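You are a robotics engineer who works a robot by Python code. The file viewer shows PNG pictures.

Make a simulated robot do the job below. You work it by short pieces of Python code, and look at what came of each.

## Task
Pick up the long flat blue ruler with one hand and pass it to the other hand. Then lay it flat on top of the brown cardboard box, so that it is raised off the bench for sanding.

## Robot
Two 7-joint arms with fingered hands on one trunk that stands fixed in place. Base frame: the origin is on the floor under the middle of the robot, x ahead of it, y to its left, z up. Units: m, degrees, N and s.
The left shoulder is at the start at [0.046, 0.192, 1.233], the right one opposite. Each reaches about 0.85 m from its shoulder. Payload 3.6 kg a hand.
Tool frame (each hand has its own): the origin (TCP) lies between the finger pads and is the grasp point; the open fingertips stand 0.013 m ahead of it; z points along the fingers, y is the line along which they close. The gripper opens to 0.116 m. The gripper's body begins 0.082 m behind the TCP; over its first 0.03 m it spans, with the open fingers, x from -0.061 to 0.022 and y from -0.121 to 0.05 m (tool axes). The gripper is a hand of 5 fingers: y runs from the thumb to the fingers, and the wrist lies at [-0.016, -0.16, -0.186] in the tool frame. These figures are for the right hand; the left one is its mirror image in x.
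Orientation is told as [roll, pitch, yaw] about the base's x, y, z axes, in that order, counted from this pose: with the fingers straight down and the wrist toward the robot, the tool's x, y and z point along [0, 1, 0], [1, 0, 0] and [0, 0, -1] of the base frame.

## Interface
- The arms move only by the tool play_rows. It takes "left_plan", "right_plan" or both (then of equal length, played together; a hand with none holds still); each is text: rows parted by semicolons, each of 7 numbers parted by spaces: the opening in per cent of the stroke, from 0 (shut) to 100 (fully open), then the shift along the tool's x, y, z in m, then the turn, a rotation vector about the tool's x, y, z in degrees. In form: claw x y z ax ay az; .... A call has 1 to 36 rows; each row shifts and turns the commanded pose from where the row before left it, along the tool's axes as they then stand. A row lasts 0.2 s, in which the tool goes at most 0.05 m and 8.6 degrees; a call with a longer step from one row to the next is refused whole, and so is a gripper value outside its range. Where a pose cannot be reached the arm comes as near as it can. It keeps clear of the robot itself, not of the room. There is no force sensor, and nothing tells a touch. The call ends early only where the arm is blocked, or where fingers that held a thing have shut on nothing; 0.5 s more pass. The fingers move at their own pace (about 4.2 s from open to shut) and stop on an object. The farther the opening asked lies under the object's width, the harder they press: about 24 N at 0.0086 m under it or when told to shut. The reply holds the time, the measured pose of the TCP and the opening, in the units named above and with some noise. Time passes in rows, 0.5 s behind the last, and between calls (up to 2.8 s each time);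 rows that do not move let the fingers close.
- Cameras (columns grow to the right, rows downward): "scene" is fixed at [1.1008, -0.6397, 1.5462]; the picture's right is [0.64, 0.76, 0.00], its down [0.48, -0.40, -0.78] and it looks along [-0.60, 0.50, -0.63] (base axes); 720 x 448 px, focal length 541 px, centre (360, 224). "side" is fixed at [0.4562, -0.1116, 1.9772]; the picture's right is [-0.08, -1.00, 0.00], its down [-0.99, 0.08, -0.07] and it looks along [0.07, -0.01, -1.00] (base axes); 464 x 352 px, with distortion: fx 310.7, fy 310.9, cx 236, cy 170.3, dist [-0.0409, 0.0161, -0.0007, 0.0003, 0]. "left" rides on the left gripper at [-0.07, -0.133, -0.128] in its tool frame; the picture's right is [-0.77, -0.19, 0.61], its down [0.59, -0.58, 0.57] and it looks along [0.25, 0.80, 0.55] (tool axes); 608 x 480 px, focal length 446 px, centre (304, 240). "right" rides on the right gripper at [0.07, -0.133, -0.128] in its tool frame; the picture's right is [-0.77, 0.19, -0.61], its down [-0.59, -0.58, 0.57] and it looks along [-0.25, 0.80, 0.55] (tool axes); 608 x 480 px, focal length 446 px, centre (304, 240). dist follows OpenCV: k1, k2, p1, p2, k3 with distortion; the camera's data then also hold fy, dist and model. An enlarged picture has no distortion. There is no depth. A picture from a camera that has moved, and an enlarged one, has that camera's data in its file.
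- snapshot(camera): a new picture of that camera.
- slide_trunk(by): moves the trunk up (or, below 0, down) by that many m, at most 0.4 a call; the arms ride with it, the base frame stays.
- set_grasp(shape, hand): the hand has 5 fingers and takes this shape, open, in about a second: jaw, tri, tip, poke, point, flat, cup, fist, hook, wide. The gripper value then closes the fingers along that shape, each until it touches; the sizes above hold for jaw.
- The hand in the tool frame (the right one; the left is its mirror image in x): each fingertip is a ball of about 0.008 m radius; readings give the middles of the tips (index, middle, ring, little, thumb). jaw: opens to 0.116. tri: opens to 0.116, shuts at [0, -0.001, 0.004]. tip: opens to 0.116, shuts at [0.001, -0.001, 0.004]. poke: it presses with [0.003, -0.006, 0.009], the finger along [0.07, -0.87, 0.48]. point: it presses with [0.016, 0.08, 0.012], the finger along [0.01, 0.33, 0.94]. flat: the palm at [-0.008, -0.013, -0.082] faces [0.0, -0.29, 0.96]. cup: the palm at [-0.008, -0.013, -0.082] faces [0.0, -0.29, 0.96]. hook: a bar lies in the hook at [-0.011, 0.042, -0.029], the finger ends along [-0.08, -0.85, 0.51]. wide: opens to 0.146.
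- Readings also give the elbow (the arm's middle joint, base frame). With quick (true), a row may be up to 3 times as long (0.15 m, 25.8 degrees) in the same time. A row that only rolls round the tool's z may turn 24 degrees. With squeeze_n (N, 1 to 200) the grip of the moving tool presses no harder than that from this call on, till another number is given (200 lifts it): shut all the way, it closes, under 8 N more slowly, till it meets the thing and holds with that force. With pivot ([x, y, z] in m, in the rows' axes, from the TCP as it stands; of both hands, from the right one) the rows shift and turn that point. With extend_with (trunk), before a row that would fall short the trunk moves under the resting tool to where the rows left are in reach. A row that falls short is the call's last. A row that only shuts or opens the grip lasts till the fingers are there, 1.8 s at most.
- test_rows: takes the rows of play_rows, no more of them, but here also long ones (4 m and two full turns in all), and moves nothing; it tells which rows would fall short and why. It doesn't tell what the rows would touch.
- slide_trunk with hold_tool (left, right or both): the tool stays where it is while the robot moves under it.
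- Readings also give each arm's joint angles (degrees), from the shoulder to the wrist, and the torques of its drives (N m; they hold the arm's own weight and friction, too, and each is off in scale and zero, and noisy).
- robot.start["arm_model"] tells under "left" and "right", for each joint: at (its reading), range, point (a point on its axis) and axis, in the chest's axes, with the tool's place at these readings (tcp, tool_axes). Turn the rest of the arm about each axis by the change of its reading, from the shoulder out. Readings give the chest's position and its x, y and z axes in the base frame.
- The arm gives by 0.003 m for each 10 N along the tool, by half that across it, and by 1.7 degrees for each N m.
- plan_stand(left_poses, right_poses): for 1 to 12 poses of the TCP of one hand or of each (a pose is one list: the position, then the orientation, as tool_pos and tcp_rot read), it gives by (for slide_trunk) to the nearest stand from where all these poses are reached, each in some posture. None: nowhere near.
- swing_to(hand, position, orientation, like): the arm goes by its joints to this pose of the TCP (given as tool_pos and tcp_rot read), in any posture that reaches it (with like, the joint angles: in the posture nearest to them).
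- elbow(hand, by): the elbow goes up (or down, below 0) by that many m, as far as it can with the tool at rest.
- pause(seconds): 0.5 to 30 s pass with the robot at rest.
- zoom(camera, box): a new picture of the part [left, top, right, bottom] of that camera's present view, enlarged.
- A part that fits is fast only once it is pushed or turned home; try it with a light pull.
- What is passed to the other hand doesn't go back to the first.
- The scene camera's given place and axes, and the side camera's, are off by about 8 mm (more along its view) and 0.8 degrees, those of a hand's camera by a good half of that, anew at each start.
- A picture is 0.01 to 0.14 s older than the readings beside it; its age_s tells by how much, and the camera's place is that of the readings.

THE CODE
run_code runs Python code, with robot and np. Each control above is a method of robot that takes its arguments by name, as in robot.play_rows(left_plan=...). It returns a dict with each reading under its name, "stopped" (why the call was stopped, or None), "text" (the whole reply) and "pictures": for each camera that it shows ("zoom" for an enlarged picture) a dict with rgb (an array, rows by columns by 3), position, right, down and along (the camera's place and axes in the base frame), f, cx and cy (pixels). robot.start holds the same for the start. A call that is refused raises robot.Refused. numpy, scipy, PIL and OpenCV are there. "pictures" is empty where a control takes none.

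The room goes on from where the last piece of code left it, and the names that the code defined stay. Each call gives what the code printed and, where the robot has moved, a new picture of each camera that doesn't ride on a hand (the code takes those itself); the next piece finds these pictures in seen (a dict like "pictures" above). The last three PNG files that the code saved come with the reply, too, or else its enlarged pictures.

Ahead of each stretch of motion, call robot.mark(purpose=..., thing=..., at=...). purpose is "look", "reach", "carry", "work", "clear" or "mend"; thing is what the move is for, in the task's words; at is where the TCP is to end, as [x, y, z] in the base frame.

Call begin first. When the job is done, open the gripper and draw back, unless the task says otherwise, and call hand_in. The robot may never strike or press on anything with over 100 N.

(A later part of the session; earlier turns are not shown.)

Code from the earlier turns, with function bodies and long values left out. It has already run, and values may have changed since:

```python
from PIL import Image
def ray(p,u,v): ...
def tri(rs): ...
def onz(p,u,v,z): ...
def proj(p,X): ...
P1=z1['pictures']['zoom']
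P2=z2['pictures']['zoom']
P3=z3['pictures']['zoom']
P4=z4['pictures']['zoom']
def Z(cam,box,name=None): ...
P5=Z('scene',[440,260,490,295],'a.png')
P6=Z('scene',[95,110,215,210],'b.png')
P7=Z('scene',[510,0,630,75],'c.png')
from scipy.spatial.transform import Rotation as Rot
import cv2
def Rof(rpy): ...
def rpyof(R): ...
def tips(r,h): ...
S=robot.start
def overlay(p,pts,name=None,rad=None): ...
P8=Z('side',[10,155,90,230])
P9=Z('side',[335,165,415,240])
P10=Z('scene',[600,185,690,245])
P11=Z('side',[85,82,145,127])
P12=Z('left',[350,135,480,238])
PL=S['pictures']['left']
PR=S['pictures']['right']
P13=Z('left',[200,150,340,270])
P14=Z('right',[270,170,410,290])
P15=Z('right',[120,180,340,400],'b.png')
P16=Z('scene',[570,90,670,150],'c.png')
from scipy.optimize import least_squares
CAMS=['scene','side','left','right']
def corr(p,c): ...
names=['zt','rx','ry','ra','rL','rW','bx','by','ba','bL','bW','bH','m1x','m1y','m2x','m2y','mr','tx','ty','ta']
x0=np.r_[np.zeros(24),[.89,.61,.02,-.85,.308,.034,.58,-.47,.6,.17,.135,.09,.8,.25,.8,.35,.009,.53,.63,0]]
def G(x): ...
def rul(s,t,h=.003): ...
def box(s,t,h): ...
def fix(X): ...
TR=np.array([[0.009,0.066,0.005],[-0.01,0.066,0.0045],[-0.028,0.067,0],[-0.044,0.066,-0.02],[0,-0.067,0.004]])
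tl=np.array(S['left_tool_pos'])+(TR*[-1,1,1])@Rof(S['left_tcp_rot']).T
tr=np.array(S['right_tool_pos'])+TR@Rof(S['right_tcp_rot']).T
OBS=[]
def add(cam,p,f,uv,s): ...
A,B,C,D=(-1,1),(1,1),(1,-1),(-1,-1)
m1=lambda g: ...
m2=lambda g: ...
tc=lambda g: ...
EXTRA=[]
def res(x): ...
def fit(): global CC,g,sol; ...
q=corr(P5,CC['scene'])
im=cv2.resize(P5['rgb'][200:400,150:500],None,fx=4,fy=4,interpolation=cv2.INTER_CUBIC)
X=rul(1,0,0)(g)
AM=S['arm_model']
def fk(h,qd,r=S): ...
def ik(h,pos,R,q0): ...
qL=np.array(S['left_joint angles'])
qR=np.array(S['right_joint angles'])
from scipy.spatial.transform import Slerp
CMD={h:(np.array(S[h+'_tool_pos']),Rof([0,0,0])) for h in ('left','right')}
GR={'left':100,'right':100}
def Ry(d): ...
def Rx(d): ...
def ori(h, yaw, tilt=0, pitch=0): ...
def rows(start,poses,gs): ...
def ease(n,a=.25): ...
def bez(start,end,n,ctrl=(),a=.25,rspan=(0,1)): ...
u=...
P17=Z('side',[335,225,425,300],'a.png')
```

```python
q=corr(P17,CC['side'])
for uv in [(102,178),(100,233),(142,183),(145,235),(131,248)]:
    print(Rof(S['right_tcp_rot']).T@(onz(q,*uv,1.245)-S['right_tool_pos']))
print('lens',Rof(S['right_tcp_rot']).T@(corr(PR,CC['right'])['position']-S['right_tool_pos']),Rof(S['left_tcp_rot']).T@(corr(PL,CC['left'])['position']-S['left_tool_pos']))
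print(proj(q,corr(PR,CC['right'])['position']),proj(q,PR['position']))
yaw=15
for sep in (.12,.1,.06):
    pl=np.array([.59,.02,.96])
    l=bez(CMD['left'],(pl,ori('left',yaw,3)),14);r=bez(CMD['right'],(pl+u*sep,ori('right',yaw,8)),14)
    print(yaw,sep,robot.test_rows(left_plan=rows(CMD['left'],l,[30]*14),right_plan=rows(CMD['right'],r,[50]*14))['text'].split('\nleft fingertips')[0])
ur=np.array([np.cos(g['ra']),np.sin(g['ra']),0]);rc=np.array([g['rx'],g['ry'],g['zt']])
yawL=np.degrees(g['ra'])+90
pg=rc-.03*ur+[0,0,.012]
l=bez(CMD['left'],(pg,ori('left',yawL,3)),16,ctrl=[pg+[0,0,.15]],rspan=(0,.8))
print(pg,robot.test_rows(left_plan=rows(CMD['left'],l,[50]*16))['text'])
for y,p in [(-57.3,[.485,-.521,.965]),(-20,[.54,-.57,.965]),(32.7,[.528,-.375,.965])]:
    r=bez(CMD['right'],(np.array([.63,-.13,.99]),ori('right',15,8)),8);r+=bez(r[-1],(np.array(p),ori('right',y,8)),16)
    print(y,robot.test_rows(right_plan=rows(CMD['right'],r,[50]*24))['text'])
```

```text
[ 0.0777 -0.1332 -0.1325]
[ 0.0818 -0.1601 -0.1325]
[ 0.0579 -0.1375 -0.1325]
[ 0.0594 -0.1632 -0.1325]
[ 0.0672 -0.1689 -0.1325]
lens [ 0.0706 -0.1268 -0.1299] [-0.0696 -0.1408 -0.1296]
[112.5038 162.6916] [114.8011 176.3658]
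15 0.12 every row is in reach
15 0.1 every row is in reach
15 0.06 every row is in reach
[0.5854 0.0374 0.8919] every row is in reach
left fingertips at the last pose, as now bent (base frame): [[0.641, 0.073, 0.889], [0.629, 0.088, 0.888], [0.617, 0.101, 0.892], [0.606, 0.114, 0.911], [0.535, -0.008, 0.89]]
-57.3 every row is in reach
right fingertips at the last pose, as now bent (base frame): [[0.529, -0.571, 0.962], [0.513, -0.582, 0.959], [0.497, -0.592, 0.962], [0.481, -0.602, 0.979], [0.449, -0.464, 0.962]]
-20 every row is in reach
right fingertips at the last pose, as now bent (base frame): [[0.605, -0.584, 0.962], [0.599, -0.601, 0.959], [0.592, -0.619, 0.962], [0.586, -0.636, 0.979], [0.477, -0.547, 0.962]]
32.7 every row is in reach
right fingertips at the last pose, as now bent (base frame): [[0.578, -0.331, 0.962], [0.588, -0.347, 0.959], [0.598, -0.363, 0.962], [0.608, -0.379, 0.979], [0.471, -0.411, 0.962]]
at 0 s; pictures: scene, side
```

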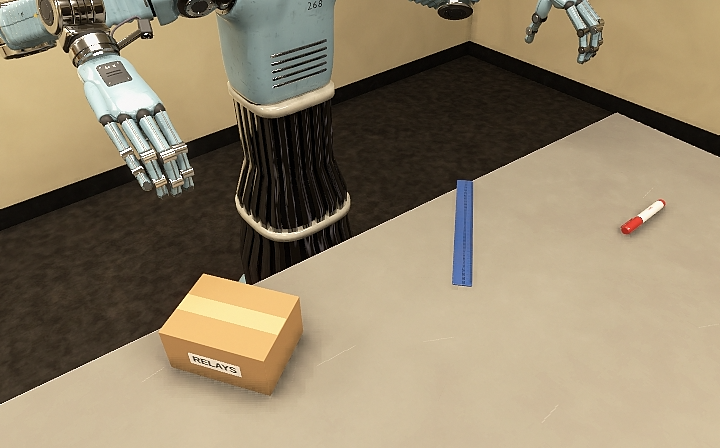

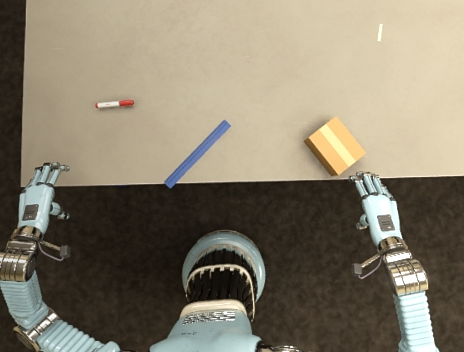

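```python
for sep in (.2,.18,.17,.16,.15,.14,.12,.1):
    r=bez(CMD['right'],(CMD['left'][0]+[0,-sep,0],ori('right',0,11)),20)
    print(sep,robot.test_rows(right_plan=rows(CMD['right'],r,[50]*20))['text'].split('\nright fingertips')[0])
for yl in (-70,-90,-100):
    l=bez(CMD['left'],(pg,ori('left',yawL,3)),8,ctrl=[pg+[0,0,.15]],rspan=(0,.8))
    pl=np.array([.6,0,.97]);uu=np.array([np.sin(np.radians(yl)),-np.cos(np.radians(yl)),0])
    l+=bez(l[-1],(pl,ori('left',yl,3)),16)
    print(yl,robot.test_rows(left_plan=rows(CMD['left'],l,[50]*24))['text'].split('\nleft fingertips')[0])
    r=bez(CMD['right'],(pl+.11*uu,ori('right',yl+180,8)),20)
    print(yl,robot.test_rows(right_plan=rows(CMD['right'],r,[50]*20))['text'].split('\nright fingertips')[0])
print(robot.plan_stand(left_poses=[[*pg,*rpyof(ori('left',yawL,3))],[.59,.02,.96,*rpyof(ori('left',15,3))]],right_poses=[[.63,-.13,.96,*rpyof(ori('right',15,8))],[.485,-.521,.965,*rpyof(ori('right',-57,8))]])['text'])
```

```text
0.2 every row is in reach
0.18 right hand would fall short: row 12, 13, 14, 15, 16, 17, 18, 19, 20 (row 12: joint 1, 2 at its end (1 is at the shoulder); short by 0.025 m and 0.0 degrees; another posture of the arm reaches the last pose; with extend_with the robot looks for a place from which the rows are in reach)
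0.17 right hand would fall short: row 12, 13, 14, 15, 16, 17, 18, 19, 20 (row 12: joint 1, 2 at its end (1 is at the shoulder); short by 0.032 m and 0.0 degrees; another posture of the arm reaches the last pose; with extend_with the robot looks for a place from which the rows are in reach)
0.16 right hand would fall short: row 12, 13, 14, 15, 16, 17, 18, 19, 20 (row 12: joint 1, 2 at its end (1 is at the shoulder); short by 0.038 m and 1.0 degrees; another posture of the arm reaches the last pose; with extend_with the robot looks for a place from which the rows are in reach)
0.15 right hand would fall short: row 12, 13, 14, 15, 16, 17, 18, 19, 20 (row 12: joint 1, 2 at its end (1 is at the shoulder); short by 0.044 m and 1.0 degrees; another posture of the arm reaches the last pose; with extend_with the robot looks for a place from which the rows are in reach)
0.14 right hand would fall short: row 11, 12, 13, 14, 15, 16, 17, 18, 19, 20 (row 11: joint 1, 2 at its end (1 is at the shoulder); short by 0.008 m and 0.0 degrees; another posture of the arm reaches the last pose; with extend_with the robot looks for a place from which the rows are in reach)
0.12 right hand would fall short: row 11, 12, 13, 14, 15, 16, 17, 18, 19, 20 (row 11: joint 2 at its end (1 is at the shoulder); short by 0.021 m and 0.0 degrees; another posture of the arm reaches the last pose; with extend_with the robot looks for a place from which the rows are in reach)
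0.1 right hand would fall short: row 11, 12, 13, 14, 15, 16, 17, 18, 19, 20 (row 11: joint 1, 2 at its end (1 is at the shoulder); short by 0.031 m and 0.0 degrees; another posture of the arm reaches the last pose; with extend_with the robot looks for a place from which the rows are in reach)
-70 every row is in reach
-70 every row is in reach
-90 every row is in reach
-90 every row is in reach
-100 every row is in reach
-100 every row is in reach
by: -0.1
at 0 s; pictures: scene, side
```

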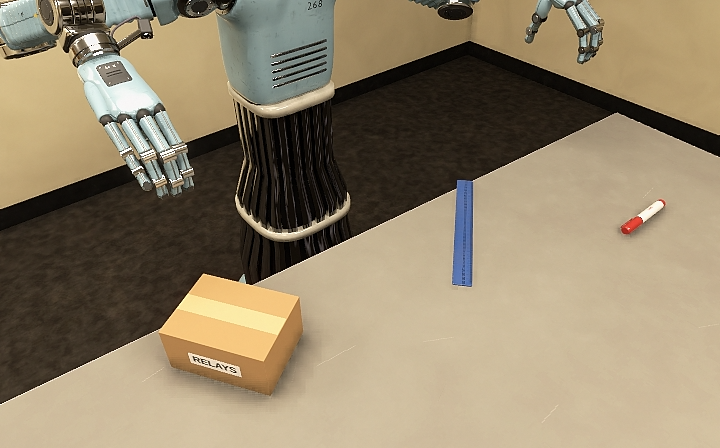

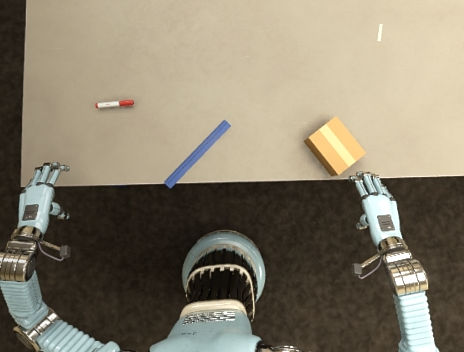

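```python
for sep in (.22,.2,.18,.17,.16,.15,.14,.12,.1):
    r=bez(CMD['left'],(CMD['right'][0]+[0,sep,0],ori('left',0,11)),20,ctrl=[np.array([.6,0,1.1])])
    print(sep,robot.test_rows(left_plan=rows(CMD['left'],r,[50]*20))['text'].split('\nleft fingertips')[0][:230])
for s in (0,-.03):
  for dx in (0,.02,.04):
    pg2=rc+s*ur+[dx,0,.012-dx]
    l=bez(CMD['left'],(pg2,ori('left',yawL,3)),16,ctrl=[pg2+[0,0,.15]],rspan=(0,.8))
    t=robot.test_rows(left_plan=rows(CMD['left'],l,[50]*16));print(s,dx,t['text'].split('\nleft fingertips')[0])
print(t.keys())
```

```text
0.22 every row is in reach
0.2 every row is in reach
0.18 every row is in reach
0.17 every row is in reach
0.16 every row is in reach
0.15 every row is in reach
0.14 every row is in reach
0.12 every row is in reach
0.1 left hand would fall short: row 19, 20 (row 19: the arm would meet the robot's body; short by 0.009 m and 0.0 degrees; no clear posture reaches the last pose from here; it does with the tool turned by [-11.0, -10.0, 2.0] degrees a
0 0 every row is in reach
0 0.02 every row is in reach
0 0.04 every row is in reach
-0.03 0 every row is in reach
-0.03 0.02 every row is in reach
-0.03 0.04 every row is in reach
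dict_keys(['stopped', 'text', 'every row is in reach', 'left fingertips at the last pose, as now bent (base frame)', 'pictures'])
at 0 s; pictures: scene, side
```

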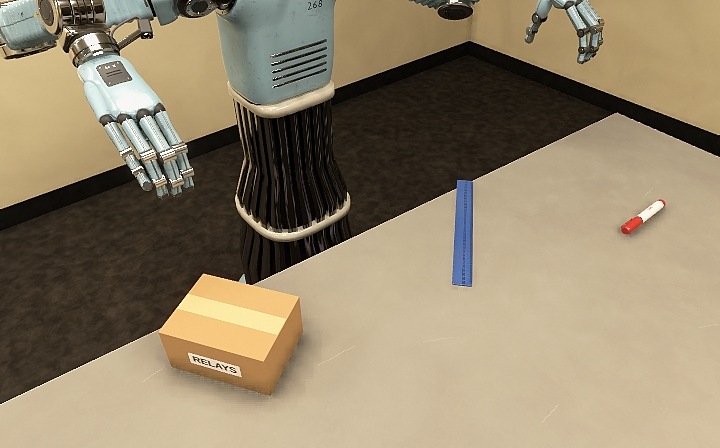

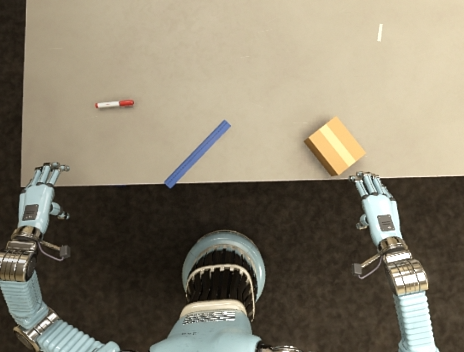

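```python
LOG=[]
def show(r,hands=('left','right')):
    print('stopped:',r['stopped'],'t',r['time_s'],'chest',r.get('chest position'))
    for h in hands:
        print(h,'pos',r[h+'_tool_pos'],'cmd',CMD[h][0],'rot',r[h+'_tcp_rot'],'cmd',rpyof(CMD[h][1]).round(1),'gap',r[h+'_finger_gap'])
        print('  tips',r[h+'_fingertips']);print('  q',r[h+'_joint angles'],'tau',r[h+'_joint torques'])
def play(left=None,right=None,gl=None,gr=None,**kw):
    a={}
    for h,ps,gs in (('left',left,gl),('right',right,gr)):
        if ps is None: continue
        if gs is None: gs=GR[h]
        if np.isscalar(gs): gs=[gs]*len(ps)
        a[h]=(rows(CMD[h],ps,gs),ps[-1],gs[-1])
    r=robot.play_rows(**{h+'_plan':v[0] for h,v in a.items()},**kw)
    for h,v in a.items(): CMD[h]=v[1];GR[h]=v[2]
    LOG.append(r);show(r,a.keys());return r
ph=pg+[0,0,.02]
robot.mark(purpose='reach',thing='long flat blue ruler',at=pg.tolist())
r=robot.set_grasp(shape='tri',hand='left');show(r,['left'])
l=bez(CMD['left'],(ph,ori('left',yawL,2)),16,ctrl=[ph+[0,0,.13]],rspan=(0,.85))
r=play(left=l,gl=41)
print(r['text'])
def cz(cam,X,half,name=None):
    p0=robot.snapshot(camera=cam)['pictures'][cam];c=proj(corr(p0,CC[cam]),X);H,W=p0['rgb'].shape[:2]
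    hw=half*W/H;cx=np.clip(c[0],hw,W-hw);cy=np.clip(c[1],half,H-half)
    return Z(cam,[int(cx-hw),int(cy-half),int(cx+hw),int(cy+half)],name)
Q0=robot.snapshot(camera='left')['pictures']['left']
Q1=cz('scene',ph,30);Q2=cz('left',ph-[0,0,.012],100)
rp=[rul(s,t,.004)(g) for s in np.linspace(-1,1,21) for t in (-1,1)]
for p,c,n in ((Q0,'left','a.png'),(Q1,'scene','b.png'),(Q2,'left','c.png')):
    q=corr(p,CC[c]);q['rgb']=overlay(q,rp);overlay(q,tips(r,'left'),n,rad=.008)
```

```text
stopped: None t 0.9 chest [0.0187, 0.0002, 1.2333]
left pos [0.4991, 0.375, 1.1091] cmd [0.4993 0.3749 1.109 ] rot [-0.1, 0.1, 0.1] cmd [0. 0. 0.] gap 0.1068
  tips [[-0.0103, 0.066, 0.0054], [0.0099, 0.0663, 0.005], [0.0261, -0.0259, -0.048], [0.0365, -0.0277, -0.052], [0.0001, -0.0669, 0.0042]]
  q [18.8, 62.2, 19.4, 117.7, 58.2, -87.5, 20.3] tau [11.63, 10.26, 5.25, 1.86, -0.47, 1.46, -0.13]
stopped: None t 4.8 chest [0.0188, -0.0002, 1.2331]
left pos [0.5857, 0.0355, 0.9135] cmd [0.5854 0.0374 0.9119] rot [-2.2, -0.1, 41.2] cmd [-2.   0.  41.2] gap 0.0485
  tips [[-0.0099, 0.031, 0.0052], [0.0099, 0.0314, 0.0051], [0.0251, -0.0257, -0.051], [0.0369, -0.0289, -0.0598], [-0.0001, -0.0315, 0.0044]]
  q [61.2, 18.1, -59.7, 85.0, 10.8, -108.2, 101.8] tau [18.72, 1.81, 4.87, 3.38, -1.23, -0.02, -0.11]
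time_s: 4.8
left_tool_pos: [0.5857, 0.0355, 0.9135]
left_tcp_rot: [-2.2, -0.1, 41.2]
left_finger_gap: 0.0485
left_shape: tri
left_fingertips: [[-0.0099, 0.031, 0.0052], [0.0099, 0.0314, 0.0051], [0.0251, -0.0257, -0.051], [0.0369, -0.0289, -0.0598], [-0.0001, -0.0315, 0.0044]]
left_joint angles: [61.2, 18.1, -59.7, 85.0, 10.8, -108.2, 101.8]
left_joint torques: [18.72, 1.81, 4.87, 3.38, -1.23, -0.02, -0.11]
left_elbow: [0.3264, 0.2099, 1.0848]
right_tool_pos: [0.4013, -0.4447, 1.1122]
right_tcp_rot: [0.0, 0.0, 0.1]
right_finger_gap: 0.1156
right_shape: jaw
right_fingertips: [[0.0087, 0.0658, 0.0056], [-0.0096, 0.0663, 0.0053], [-0.0279, 0.0669, -0.0001], [-0.0437, 0.0661, -0.0205], [-0.0002, -0.0675, 0.0041]]
right_joint angles: [-32.5, 77.6, 52.3, 120.6, 81.0, -62.0, 15.0]
right_joint torques: [2.77, 9.33, 7.61, 0.37, -0.37, 1.49, 0.03]
right_elbow: [-0.0301, -0.4983, 1.2058]
left joints allow a turn about the tool's z of: [80.0, -40.0]
trunk travel left (down, up): [-0.426, 0.336]
chest position: [0.0188, -0.0002, 1.2331]
chest axes: [[0.998, 0.0001, -0.0636], [-0.0001, 1.0, 0.0004], [0.0636, -0.0004, 0.998]]
at 5 s; pictures: scene, side, a.png, b.png, c.png
```

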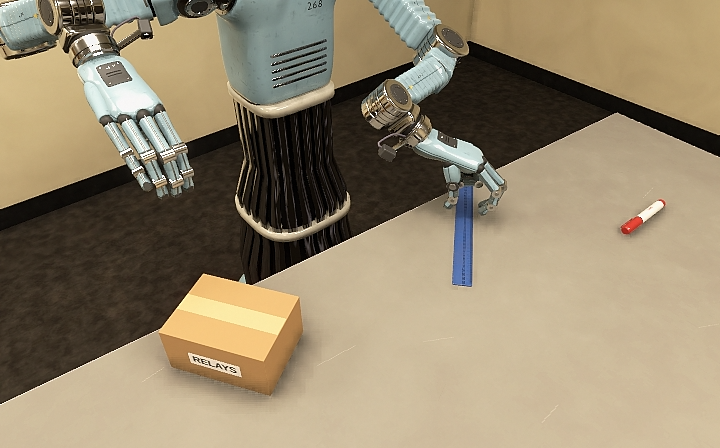

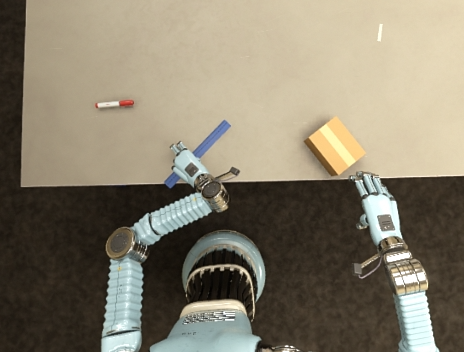

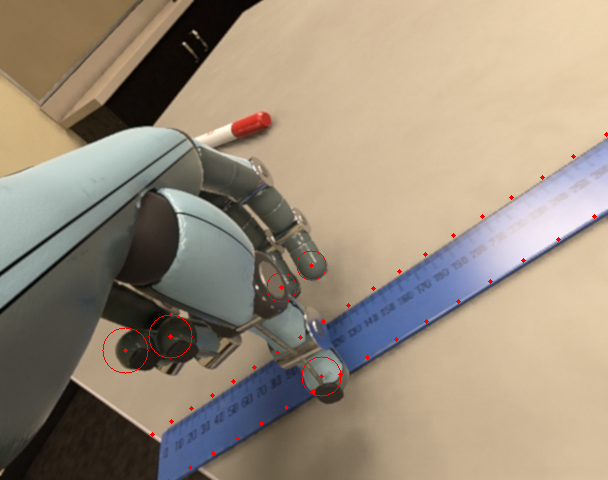

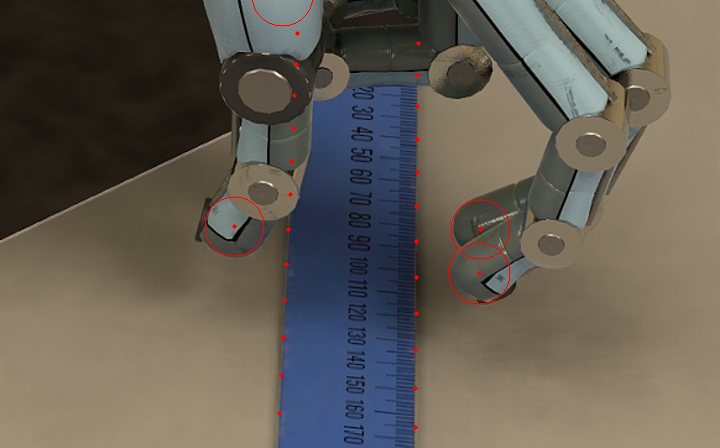

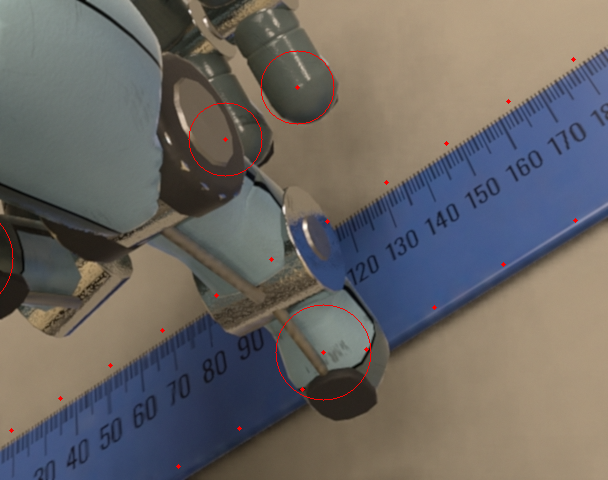

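```python
rh=r
def rect(p,c,z=.004,k=5):
    q=corr(p,CC[c]);s=(np.arange(330*k)/k-165)/1000;t=(np.arange(50*k)/k-25)/-1000
    uu=np.array([np.cos(g['ra']),np.sin(g['ra']),0]);vv=np.array([-uu[1],uu[0],0])
    X=np.array([g['rx'],g['ry'],g['zt']+z])+s[None,:,None]*uu+t[:,None,None]*vv
    d=X-q['position'];w=d@q['along']
    U=q['cx']+q['f']*(d@q['right'])/w;V=q['cy']+q['f']*(d@q['down'])/w
    return cv2.remap(p['rgb'],U.astype('f4'),V.astype('f4'),cv2.INTER_CUBIC),U,V
Q3=Z('left',[140,360,292,480]);Q4=Z('left',[430,130,608,270]);Q5=Z('left',[260,240,460,410]);Q6=Z('scene',[410,225,520,293])
ims=[rect(p,c)[0] for p,c in ((P1,'scene'),(Q1,'scene'),(Q6,'scene'),(Q3,'left'),(Q5,'left'),(Q4,'left'))]
Image.fromarray(np.vstack(ims)).save('a.png')
Image.fromarray(np.hstack([Q3['rgb'],Q5['rgb'],Q4['rgb']])).save('b.png')
Q7=Z('left',[200,90,290,160],'c.png')
for p in (Q0,Q2,Q3,Q4,Q5,Q7): print(p['position'],p['along'])
```

```text
[ 0.5302 -0.1005  1.0433] [ 0.4504  0.6942 -0.5615]
[ 0.5302 -0.1005  1.0433] [ 0.4504  0.6942 -0.5615]
[ 0.5302 -0.1005  1.0433] [ 0.4504  0.6942 -0.5615]
[ 0.5302 -0.1005  1.0433] [ 0.4504  0.6942 -0.5615]
[ 0.5302 -0.1005  1.0433] [ 0.4504  0.6942 -0.5615]
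[ 0.5302 -0.1005  1.0433] [ 0.4504  0.6942 -0.5615]
at 5 s; pictures: a.png, b.png, c.png
```

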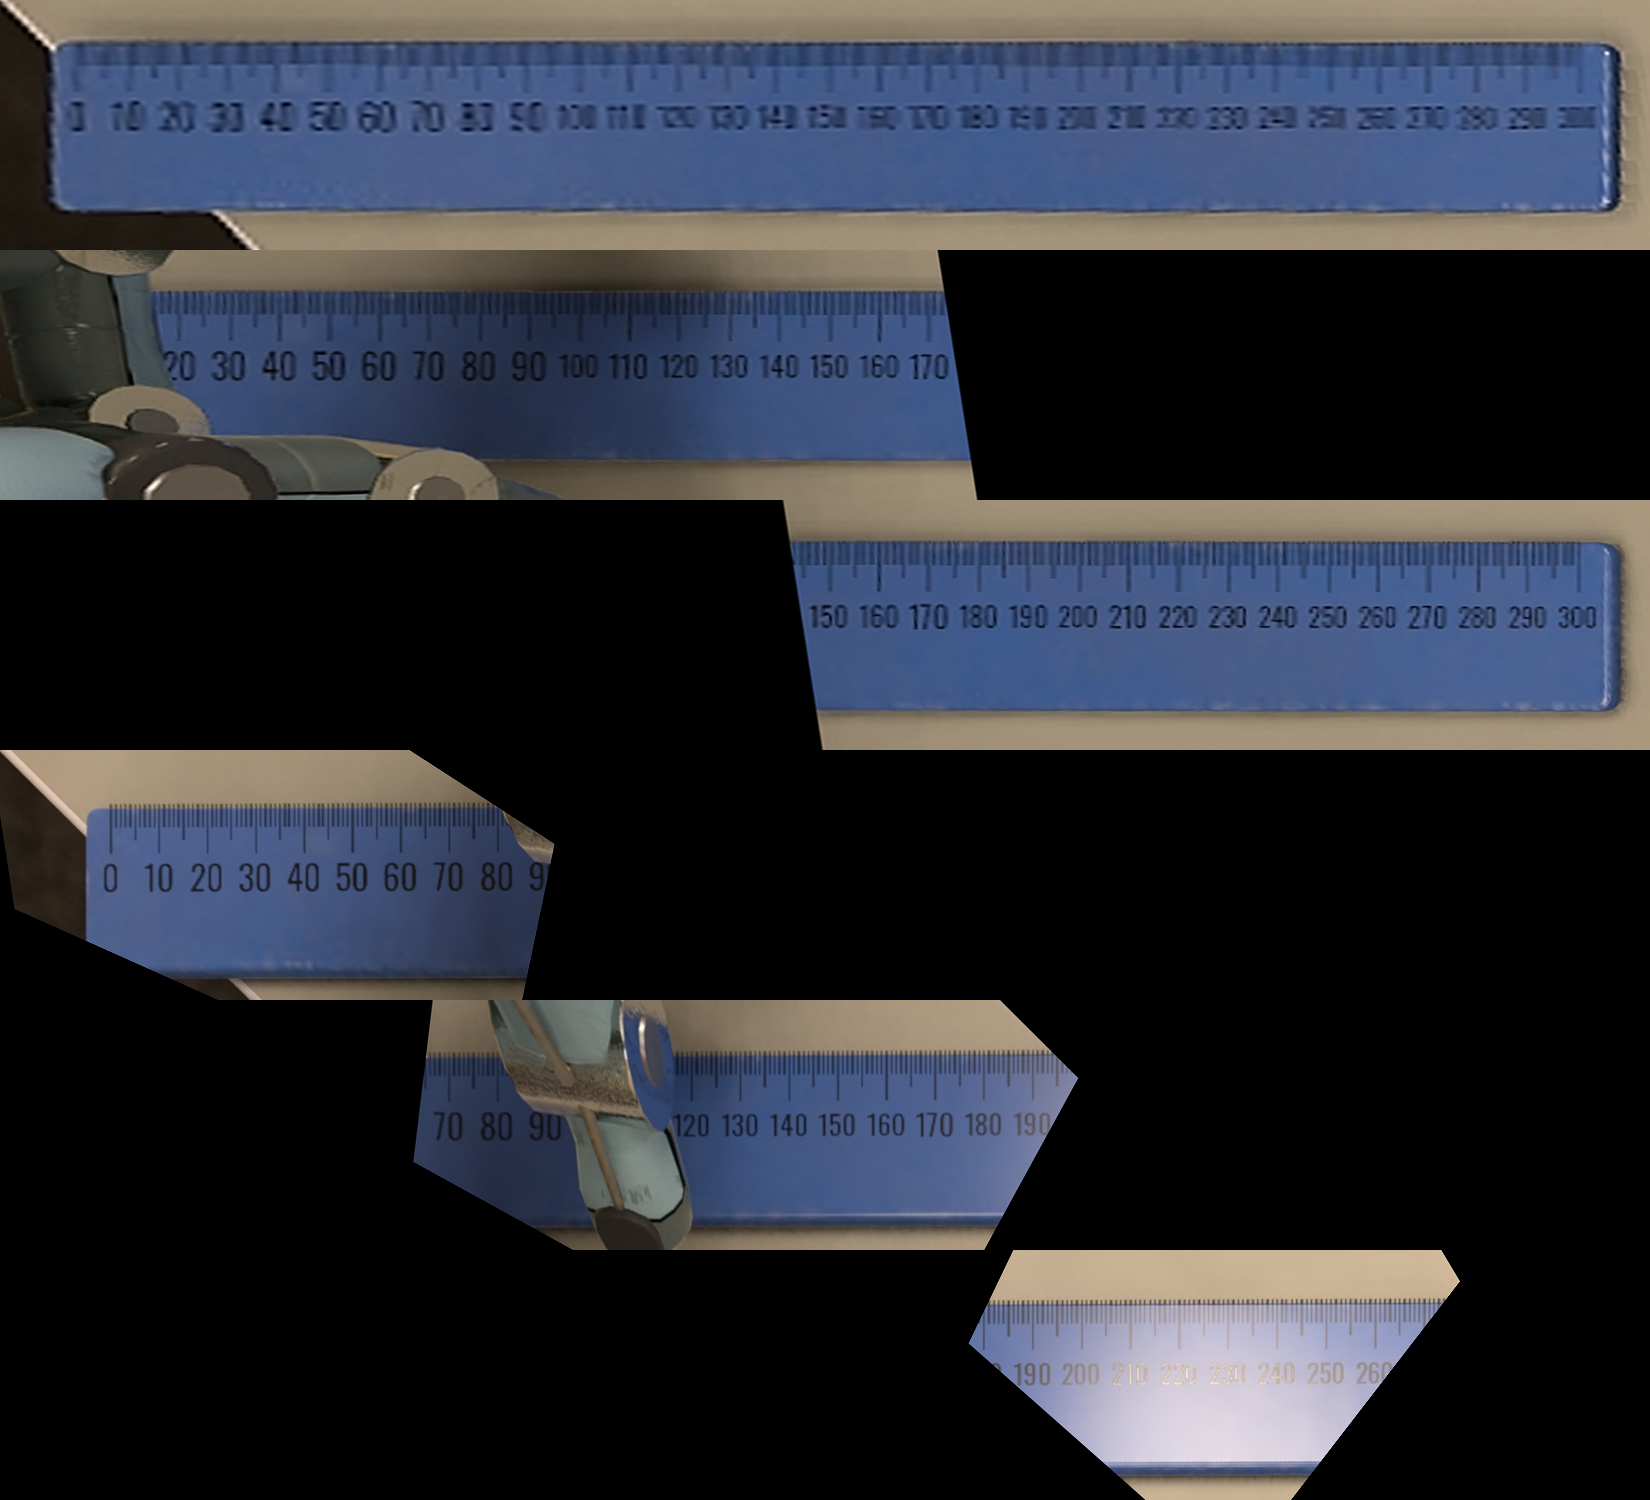

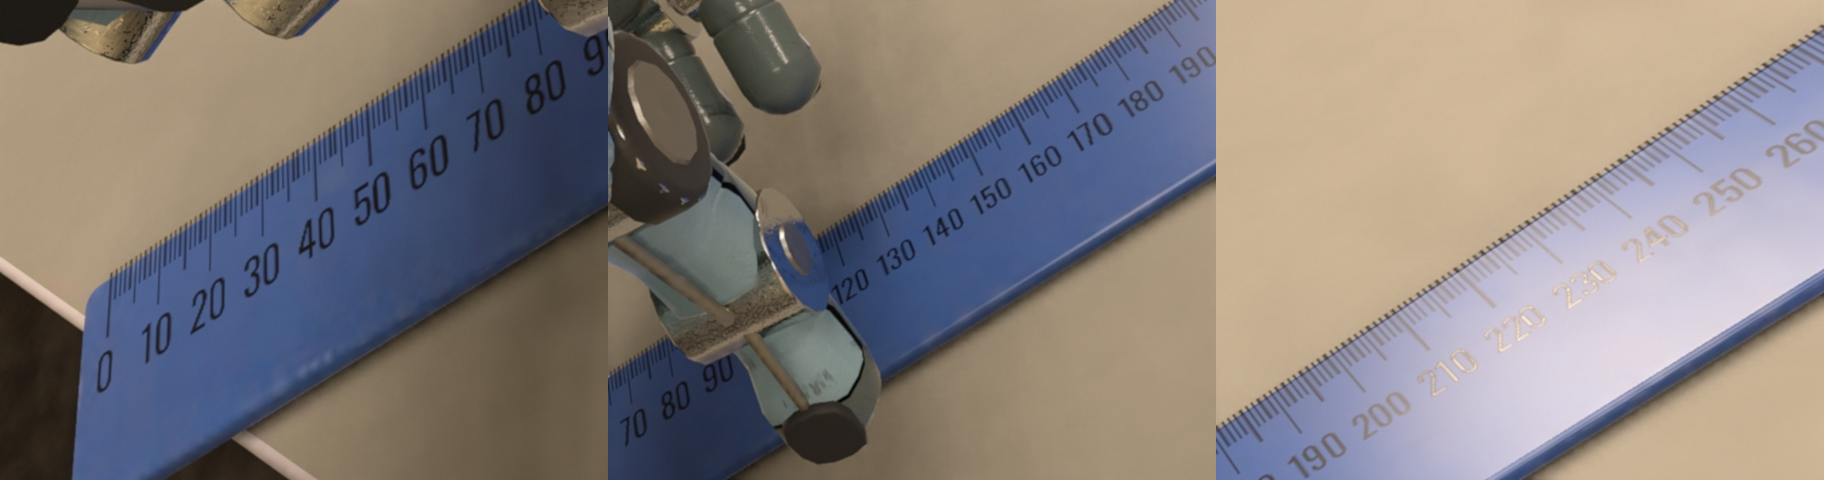

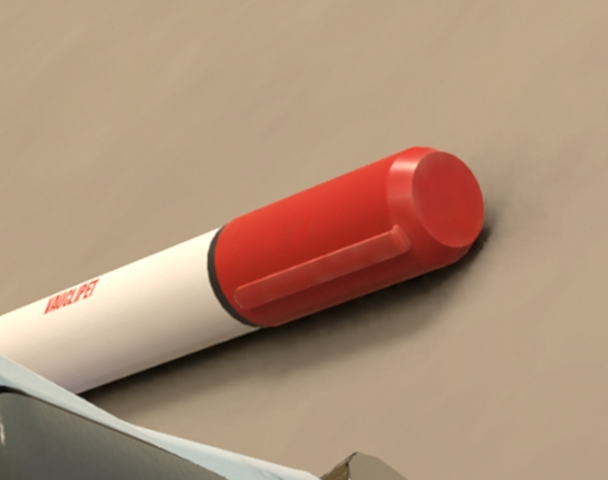

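```python
def tick(mm,t=.0068,h=.004):
    return lambda g: np.array([g['rx']+(mm/1000-.15+g['ta']*.001)*np.cos(g['ra'])-t*np.sin(g['ra']),g['ry']+(mm/1000-.15+g['ta']*.001)*np.sin(g['ra'])+t*np.cos(g['ra']),g['zt']+h])
n0=len(OBS)
for mm,uv in [(0,(108,337)),(40,(317,199)),(70,(483,90))]: add('left',Q3,tick(mm),uv,2.5)
for mm,uv in [(130,(876-608,234)),(170,(1079-608,112))]: add('left',Q5,tick(mm),uv,2)
for mm,uv in [(210,(1428-1216,349)),(260,(1771-1216,125))]: add('left',Q4,tick(mm),uv,2)
for p,L in ((Q1,[(30,230),(100,580),(160,879)]),(Q6,[(230,1228),(300,1578)])):
    _,U,V=rect(p,'scene')
    for mm,x in L: add('scene',p,tick(mm),(U[91,x],V[91,x]),1)
add('left',Q7,m1,(447,198),4)
th=tips(rh,'left')
add('scene',Q1,fix(th[0]),(479.5,274),1.5);add('scene',Q1,fix(th[1]),(481,229),2);add('scene',Q1,fix(th[4]),(236,225),2)
add('left',Q2,fix(th[0]),(298,86),2);add('left',Q2,fix(th[4]),(337,358),4)
fit();print(np.round(sol.fun,1))
print(np.array(rh['left_tool_pos'])+Rof(rh['left_tcp_rot'])@[-.07,-.133,-.128],Q0['position'])
print(Rof(rh['left_tcp_rot']).T@(Q0['position']-rh['left_tool_pos']),Rof(S['left_tcp_rot']).T@(PL['position']-S['left_tool_pos']))
print(th,fk('left',rh['left_joint angles'],rh)[0],fk('left',S['left_joint angles'],S)[0])
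rp=[rul(s,t,.004)(g) for s in np.linspace(-1,1,21) for t in (-1,1)]
for p,c,n in ((Q1,'scene','b.png'),(Q2,'left','c.png')):
    q=corr(p,CC[c]);q['rgb']=overlay(q,rp);overlay(q,tips(r,'left'),n,rad=.008)
```

```text
cost 63.16445832963482 160
{'zt': (0.8792, 0.0003), 'rx': (0.6052, 0.0003), 'ry': (0.0145, 0.0004), 'ra': (-0.8519, 0.0018), 'rL': (0.3122, 0.0007), 'rW': (0.0341, 0.0005), 'bx': (0.582, 0.0006), 'by': (-0.4594, 0.0004), 'ba': (0.5699, 0.0022), 'bL': (0.1593, 0.0004), 'bW': (0.1187, 0.0004), 'bH': (0.0795, 0.0004), 'm1x': (0.8112, 0.0005), 'm1y': (0.2314, 0.0008), 'm2x': (0.8105, 0.0008), 'm2y': (0.3674, 0.0009), 'mr': (0.0079, 0.0006), 'tx': (0.5438, 0.0012), 'ty': (0.6608, 0.0018), 'ta': (0.9384, 0.3898)}
scene [-0.0024 -0.0002  0.0042] [-0.5578 -0.8463 -0.1474]
side [-0.0008 -0.0017 -0.0026] [-0.0999 -0.0627  0.2406]
left [ 0.0002  0.0036 -0.0113] [-0.1004 -0.1881  0.2915]
right [ 0.0007 -0.0045  0.005 ] [-0.16   -0.1401  0.0368]
[-0.1  0.  -0.5 -0.1 -0.8  0.5 -0.3 -0.7  0.1  0.3  0.4 -0.1 -0.2 -1.
  0.7 -0.6  0.1  0.6 -0.   0.4 -0.8 -0.1  0.3 -0.5  0.4 -0.9  0.6  0.9
  0.3  1.   0.5  0.2  0.1  0.4 -0.6 -0.9  0.3  0.3 -0.2  0.  -0.8  0.7
  0.5  0.1  0.   0.1  0.2  0.3  0.4  0.2 -0.1  0.5 -1.2 -0.6  0.7  1.2
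 -0.3  0.1  1.  -1.4  0.4 -1.4  0.1  0.5 -0.1 -1.   0.1 -0.3  0.2 -0.1
 -0.   0.3  0.2  0.3  0.8 -1.   0.2 -1.   0.5 -0.1  0.9 -0.3  0.3  0.3
 -0.3  0.1  0.2 -0.4  0.3 -0.3  3.1  1.2  1.9  0.9 -0.8 -0.4  0.9 -0.4
 -1.7 -0.8 -1.9  0.1 -1.6  0.2  5.1  0.6 -1.5 -0.1 -1.4 -0.  -0.1 -0.5
 -0.1  0.6 -0.1  0.3 -0.2  0.5 -0.2  0.7 -0.2  0.5 -1.5  1.3  0.3 -2.3
 -0.2 -1.4 -0.4 -0.7  2.4  1.2 -1.6 -2.1 -0.4 -0.   0.3 -0.9 -1.4 -0.2
 -0.1 -0.3 -0.2 -0.2 -0.1  0.4  0.1  1.  -1.6 -0.3 -0.5  0.8  0.2 -1.3
  0.7 -0.4 -0.4  0.1 -1.1  0.9]
[ 0.5283 -0.1012  1.0439] [ 0.5302 -0.1005  1.0433]
[-0.0707 -0.1311 -0.1274] [-0.0698 -0.1311 -0.1291]
[[0.6157 0.0483 0.9087]
 [0.6029 0.0635 0.9081]
 [0.5485 0.0389 0.9635]
 [0.5381 0.0459 0.9718]
 [0.5622 0.0146 0.9091]] [0.5852 0.0364 0.9138] [0.4994 0.3745 1.111 ]
at 5 s; pictures: b.png, c.png
```

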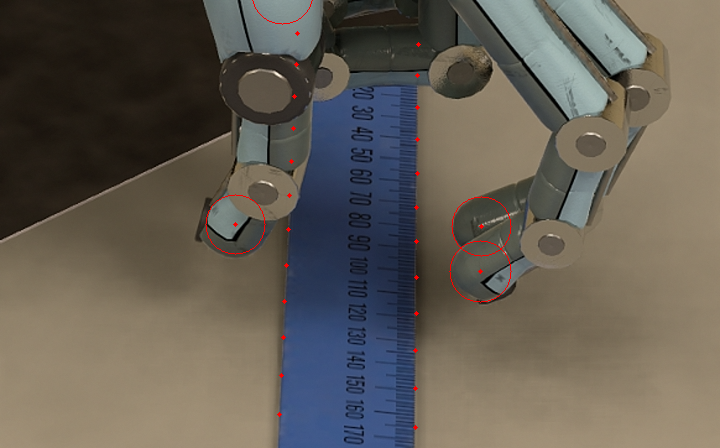

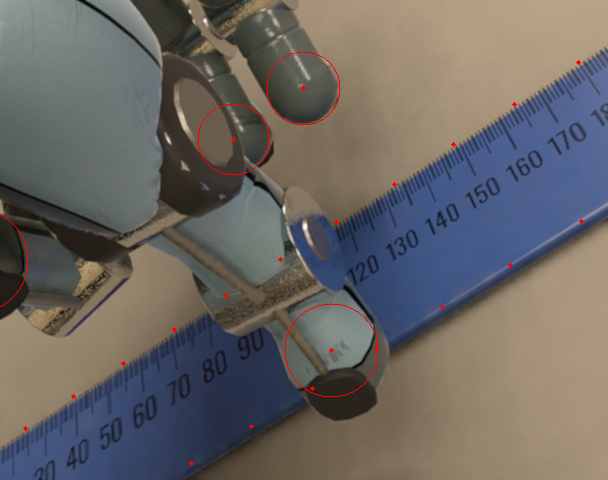

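```python
NX=len(x0)
def res2(x):
    g=G(x[:NX]);r=[];e=x[NX:]
    for j,(cam,p,f,uv,s) in enumerate(OBS):
        i=CAMS.index(cam);c=x[6*i:6*i+6].copy();X=f(g)
        if cam=='left': c+= e[:6] if j>=n0 else e[6:12]
        if j>=len(OBS)-5: X=X+e[12:15]
        r+=list((proj(corr(p,c),X)-uv)/s)
    for i in range(4):
        k=1 if i<2 else .6
        r+=list(x[6*i:6*i+3]/(np.array([.006,.006,.012])*k))+list(x[6*i+3:6*i+6]/(np.radians(.6)*k))
    r+=[(g['mr']-.009)/.001,g['ta']]
    r+=list(e/np.array([.0005]*3+[.002]*3+[.0005]*3+[.002]*3+[.0005]*3))
    return np.array(r)
s2=least_squares(res2,np.r_[sol.x,np.zeros(15)],x_scale=.01,loss='soft_l1',f_scale=2)
g2=G(s2.x[:NX]);print(s2.cost,{k:round(float(v),4) for k,v in g2.items()},s2.x[NX:],s2.x[12:18])
print(np.round(s2.fun,1))
print('tip centres above bench',th[[0,1,4],2]+s2.x[-1]-g2['zt'])
vv=np.array([-ur[1],ur[0],0])
print('lateral',(th[[0,1,4]]+s2.x[-3:]-[g2['rx'],g2['ry'],0])@vv,'along',(th[[0,1,4]]+s2.x[-3:]-[g2['rx'],g2['ry'],0])@ur)
```

```text
41.110217705187594 {'zt': 0.879, 'rx': 0.605, 'ry': 0.0149, 'ra': -0.8503, 'rL': 0.312, 'rW': 0.0341, 'bx': 0.5823, 'by': -0.459, 'ba': 0.571, 'bL': 0.1594, 'bW': 0.1187, 'bH': 0.0795, 'm1x': 0.8106, 'm1y': 0.2314, 'm2x': 0.8099, 'm2y': 0.3668, 'mr': 0.0085, 'tx': 0.5431, 'ty': 0.6605, 'ta': 0.7292} [-0.0005 -0.0001 -0.     -0.0011 -0.0018  0.0012  0.0005  0.0002 -0.
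  0.001   0.0012 -0.0008  0.      0.0001 -0.0003] [ 0.0007  0.004  -0.0112 -0.001  -0.0047  0.0035]
[-0.1  0.1 -0.5  0.  -0.8  0.6 -0.3 -0.5  0.2  0.4  0.1 -0.1 -0.1 -0.9
  0.4 -0.7  0.1  0.6 -0.1  0.5 -1.  -0.1  0.3 -0.5  0.3 -0.9  0.6  0.9
  0.3  0.9  0.6  0.3  0.1  0.4 -0.7 -1.   0.3  0.3 -0.3 -0.1 -0.8  0.7
  0.4  0.  -0.   0.1  0.2  0.2  0.4  0.2 -0.1  0.5 -1.2 -0.6  0.1  0.6
 -0.3  0.1  0.1 -0.4  0.1 -1.4  0.5  0.3 -0.6 -0.8  0.1 -0.2  0.2  0.1
  0.3  0.4  0.5  0.4  0.6 -1.  -0.1 -1.   0.2 -0.   0.7 -0.2  0.4  0.1
 -0.2  0.1  0.5 -0.2  0.5 -0.2  1.5  0.9  0.2  0.5 -0.8 -0.3  1.  -0.3
 -0.5 -0.9 -1.   0.1 -0.7  0.3  5.7  0.7 -1.1 -0.  -0.9  0.1  0.5 -0.6
 -0.1  0.2 -0.1 -0.1 -0.1  0.2 -0.   0.4 -0.   0.2 -0.1  0.7  0.3 -1.2
 -0.2 -0.6 -0.4 -0.   4.2  0.8 -0.7 -2.4 -0.2 -0.1  0.3 -1.  -1.5 -0.3
 -0.3 -0.4 -0.2 -0.2 -0.   0.3  0.2  1.1 -1.6 -0.2 -0.7  0.6  0.2 -1.2
  0.7 -0.3 -0.5  0.1 -0.5  0.7 -1.  -0.3 -0.1 -0.5 -0.9  0.6  1.   0.4
 -0.   0.5  0.6 -0.4  0.1  0.3 -0.6]
tip centres above bench [0.0294 0.0287 0.0297]
lateral [ 0.0302  0.0306 -0.0323] along [-0.0182 -0.038  -0.0281]
at 5 s; pictures: none, as the robot has not moved
```

```python
g=g2;CC={c:s2.x[6*i:6*i+6] for i,c in enumerate(CAMS)}
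pg=CMD['left'][0]+.0005*vv+[0,0,-.0213]
robot.mark(purpose='reach',thing='long flat blue ruler',at=pg.tolist())
l=bez(CMD['left'],(pg,ori('left',yawL,.5)),4,a=.5)
r=play(left=l,gl=34)
def look(h,r,X,hs=25,hh=70):
    A_=cz('scene',X,hs);B_=cz(h,X,hh)
    for p,c,n in ((A_,'scene','b.png'),(B_,h,'c.png')):
        q=corr(p,CC[c]);overlay(q,tips(r,h),n)
    return A_,B_
A1,B1=look('left',r,pg)
print(tips(r,'left'))
```

```text
stopped: None t 5.9 chest [0.0187, -0.0002, 1.2329]
left pos [0.5862, 0.0374, 0.8939] cmd [0.5858 0.0377 0.8906] rot [-0.9, 0.1, 41.2] cmd [-0.5  0.  41.2] gap 0.0394
  tips [[-0.0085, 0.0275, 0.004], [0.0107, 0.0264, 0.0051], [0.0249, -0.0262, -0.051], [0.0369, -0.0289, -0.0598], [-0.0002, -0.0289, 0.0049]]
  q [61.0, 17.3, -61.8, 81.6, 11.3, -106.0, 102.5] tau [17.66, 0.71, 3.95, 3.14, -1.07, 0.04, -0.1]
[[0.6125 0.0491 0.89  ]
 [0.5991 0.0628 0.8886]
 [0.5496 0.0395 0.9445]
 [0.5396 0.0469 0.9532]
 [0.5646 0.0181 0.8891]]
at 6 s; pictures: scene, side, b.png, c.png
```

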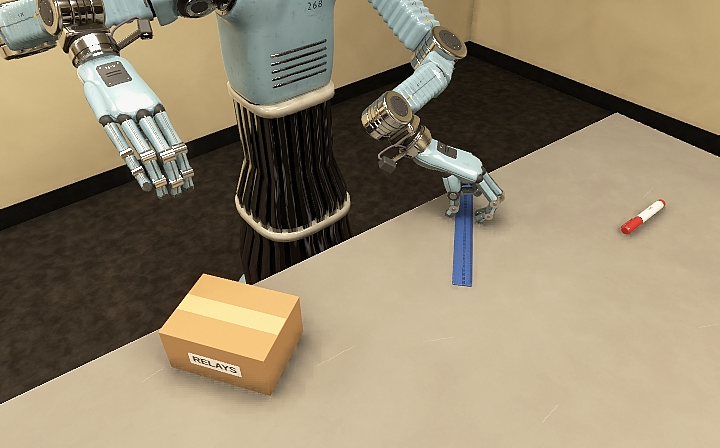

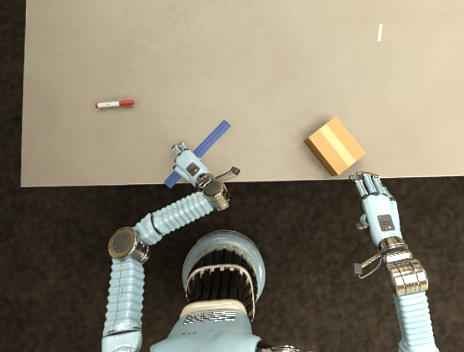

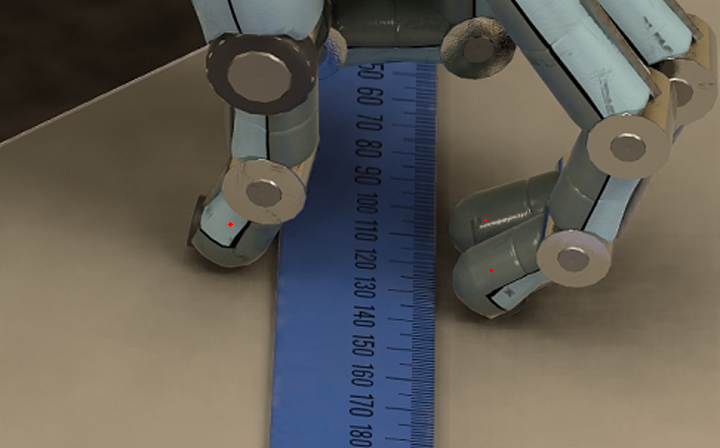

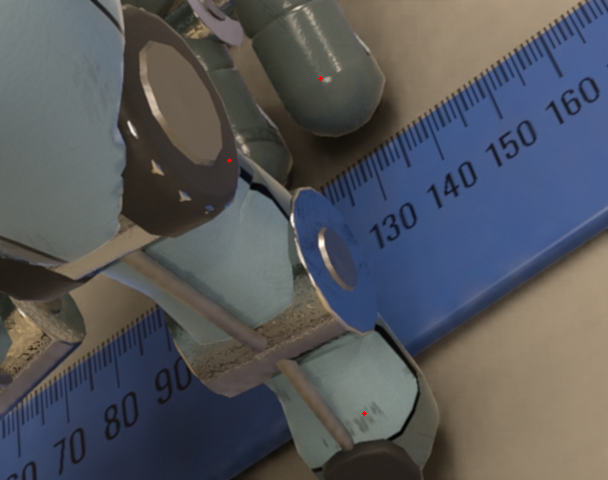

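```python
robot.mark(purpose='reach',thing='long flat blue ruler',at=pg.tolist())
r=play(left=[CMD['left']]*2,gl=0,squeeze_n=12)
A2,B2=look('left',r,pg)
print(tips(r,'left'));print(r['text'][:200])
```

```text
stopped: None t 7.4 chest [0.0188, -0.0001, 1.2328]
left pos [0.5862, 0.0375, 0.894] cmd [0.5858 0.0377 0.8906] rot [-0.9, 0.1, 41.2] cmd [-0.5  0.  41.2] gap 0.0232
  tips [[-0.0089, 0.0183, 0.0041], [0.0088, 0.0193, 0.0042], [0.0264, -0.0267, -0.0579], [0.0366, -0.0278, -0.0657], [0.0001, -0.0141, 0.0026]]
  q [61.0, 17.4, -61.7, 81.8, 11.4, -106.0, 102.5] tau [17.35, 0.5, 3.95, 2.58, -0.8, 0.07, -0.13]
[[0.6059 0.0428 0.89  ]
 [0.595  0.0568 0.8896]
 [0.5482 0.0405 0.9515]
 [0.5406 0.0476 0.9592]
 [0.5755 0.0283 0.8914]]
time_s: 7.4
left_tool_pos: [0.5862, 0.0375, 0.894]
left_tcp_rot: [-0.9, 0.1, 41.2]
left_finger_gap: 0.0232
left_shape: tri
left_fingertips: [[-0.0089, 0.0183, 0.0041], [0.0088, 0.0193, 0.0042], [0.026
at 7 s; pictures: scene, side, b.png, c.png
```

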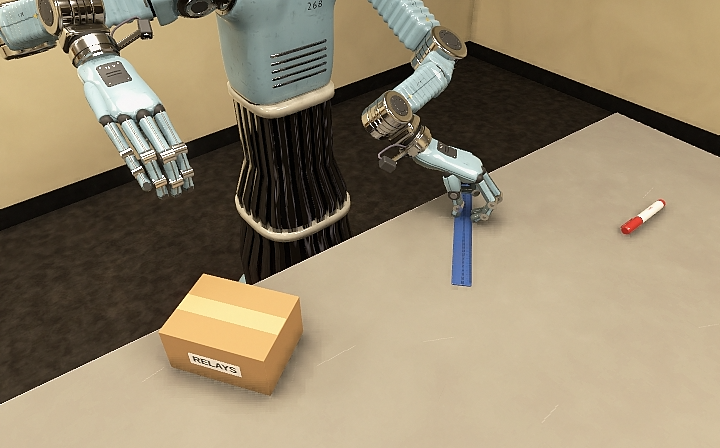

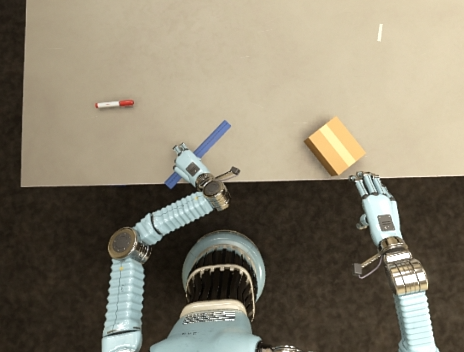

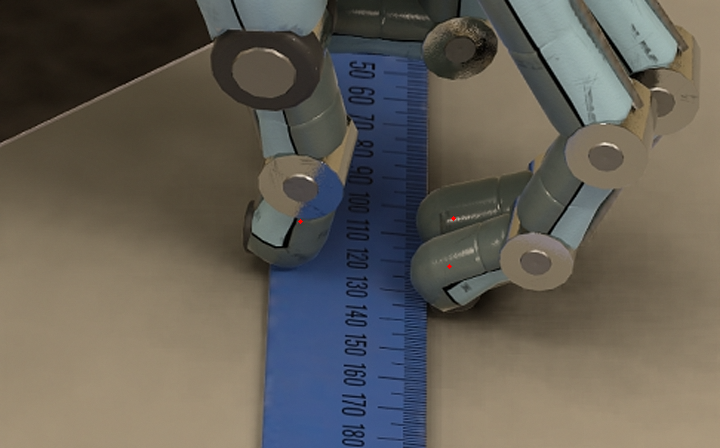

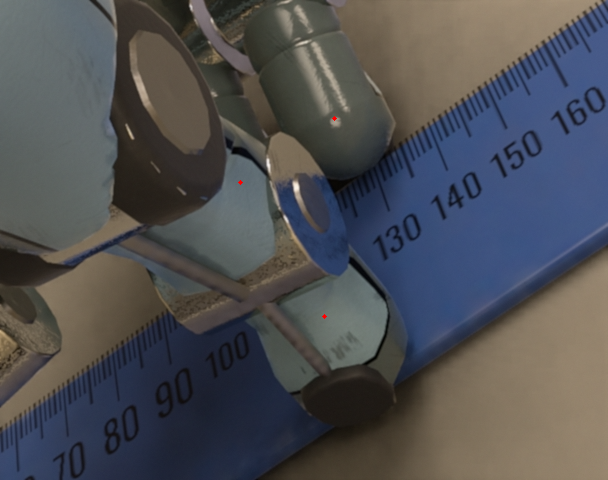

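```python
def jac(h,r):
    q=np.array(r[h+'_joint angles']);p0=fk(h,q,r)[0]
    return np.array([(fk(h,q+.1*np.eye(7)[i],r)[0]-p0)/np.radians(.1) for i in range(7)])
print(jac('left',r).T)
E1=Z('left',[430,230,510,294],'a.png')
E2=Z('scene',[430,165,500,209],'b.png')
# bench edge from the scene zooms
q1=corr(P1,CC['scene']);q3=corr(P3,CC['scene'])
ed=np.array([onz(q1,0,225,.88),onz(q1,477,0,.88),onz(q3,0,288,.88),onz(q3,609,0,.88),[g['tx'],g['ty'],.88]]);print(ed)
ke=np.polyfit(ed[:,1],ed[:,0],1);print(ke)
ne=np.array([1,-ke[0],0]);ne/=np.linalg.norm(ne)
def inside(X): return (np.array(X)-[ke[1],0,0])@ne
print('centre inside',inside(rc))
for d in [(-.066,.075),(-.07,0),(-.063,.12),(-.06,.17)]:
    d=np.array([*d,0]);e=(CMD['left'][0]+d,CMD['left'][1])
    l=bez(CMD['left'],e,8);t=rc+d-.11*ur+[0,0,.007];l+=bez(e,(t,ori('left',yawL,0)),6)
    qq,er=ik('left',t,ori('left',yawL,0),np.array(r['left_joint angles']))
    print(d,inside(rc+d),t,qq.round(),er,robot.test_rows(left_plan=rows(CMD['left'],l,[0]*14))['text'].split('\nleft fingertips')[0])
q=corr(E1,CC['left']);print(q['position'],q['f'])
```

```text
[[ 0.2971  0.2111  0.1294 -0.1013 -0.17    0.1175  0.0287]
 [-0.168   0.6113 -0.019  -0.3103 -0.0728 -0.2137 -0.0163]
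 [ 0.5248  0.0558  0.2058  0.1397 -0.1559 -0.0204  0.0125]]
[[ 0.4928 -0.1557  0.88  ]
 [ 0.5188  0.2496  0.88  ]
 [ 0.4638 -0.6197  0.88  ]
 [ 0.4873 -0.2476  0.88  ]
 [ 0.5431  0.6605  0.88  ]]
[0.0621 0.5025]
centre inside 0.10151306631399662
[-0.066  0.075  0.   ] 0.030990418501421337 [0.4667 0.1726 0.8869] [  45.   43.  -63.  121.   11. -115.  109.] 0.00175253914548494 every row is in reach
[-0.07  0.    0.  ] 0.03164771267109511 [0.4627 0.0976 0.8869] [  68.   35.  -85.  115.   31. -115.  133.] 0.0044719276883733936 every row is in reach
[-0.063  0.12   0.   ] 0.031194887887984916 [0.4697 0.2176 0.8869] [  41.   51.  -59.  123.   11. -109.  106.] 0.001872190354727828 every row is in reach
[-0.06  0.17  0.  ] 0.03108938393507325 [0.4727 0.2676 0.8869] [  38.   59.  -57.  124.   14. -101.  105.] 0.0022086564073029607 every row is in reach
[ 0.5237 -0.1092  1.0265] 3341.9
at 7 s; pictures: scene, side, a.png, b.png
```

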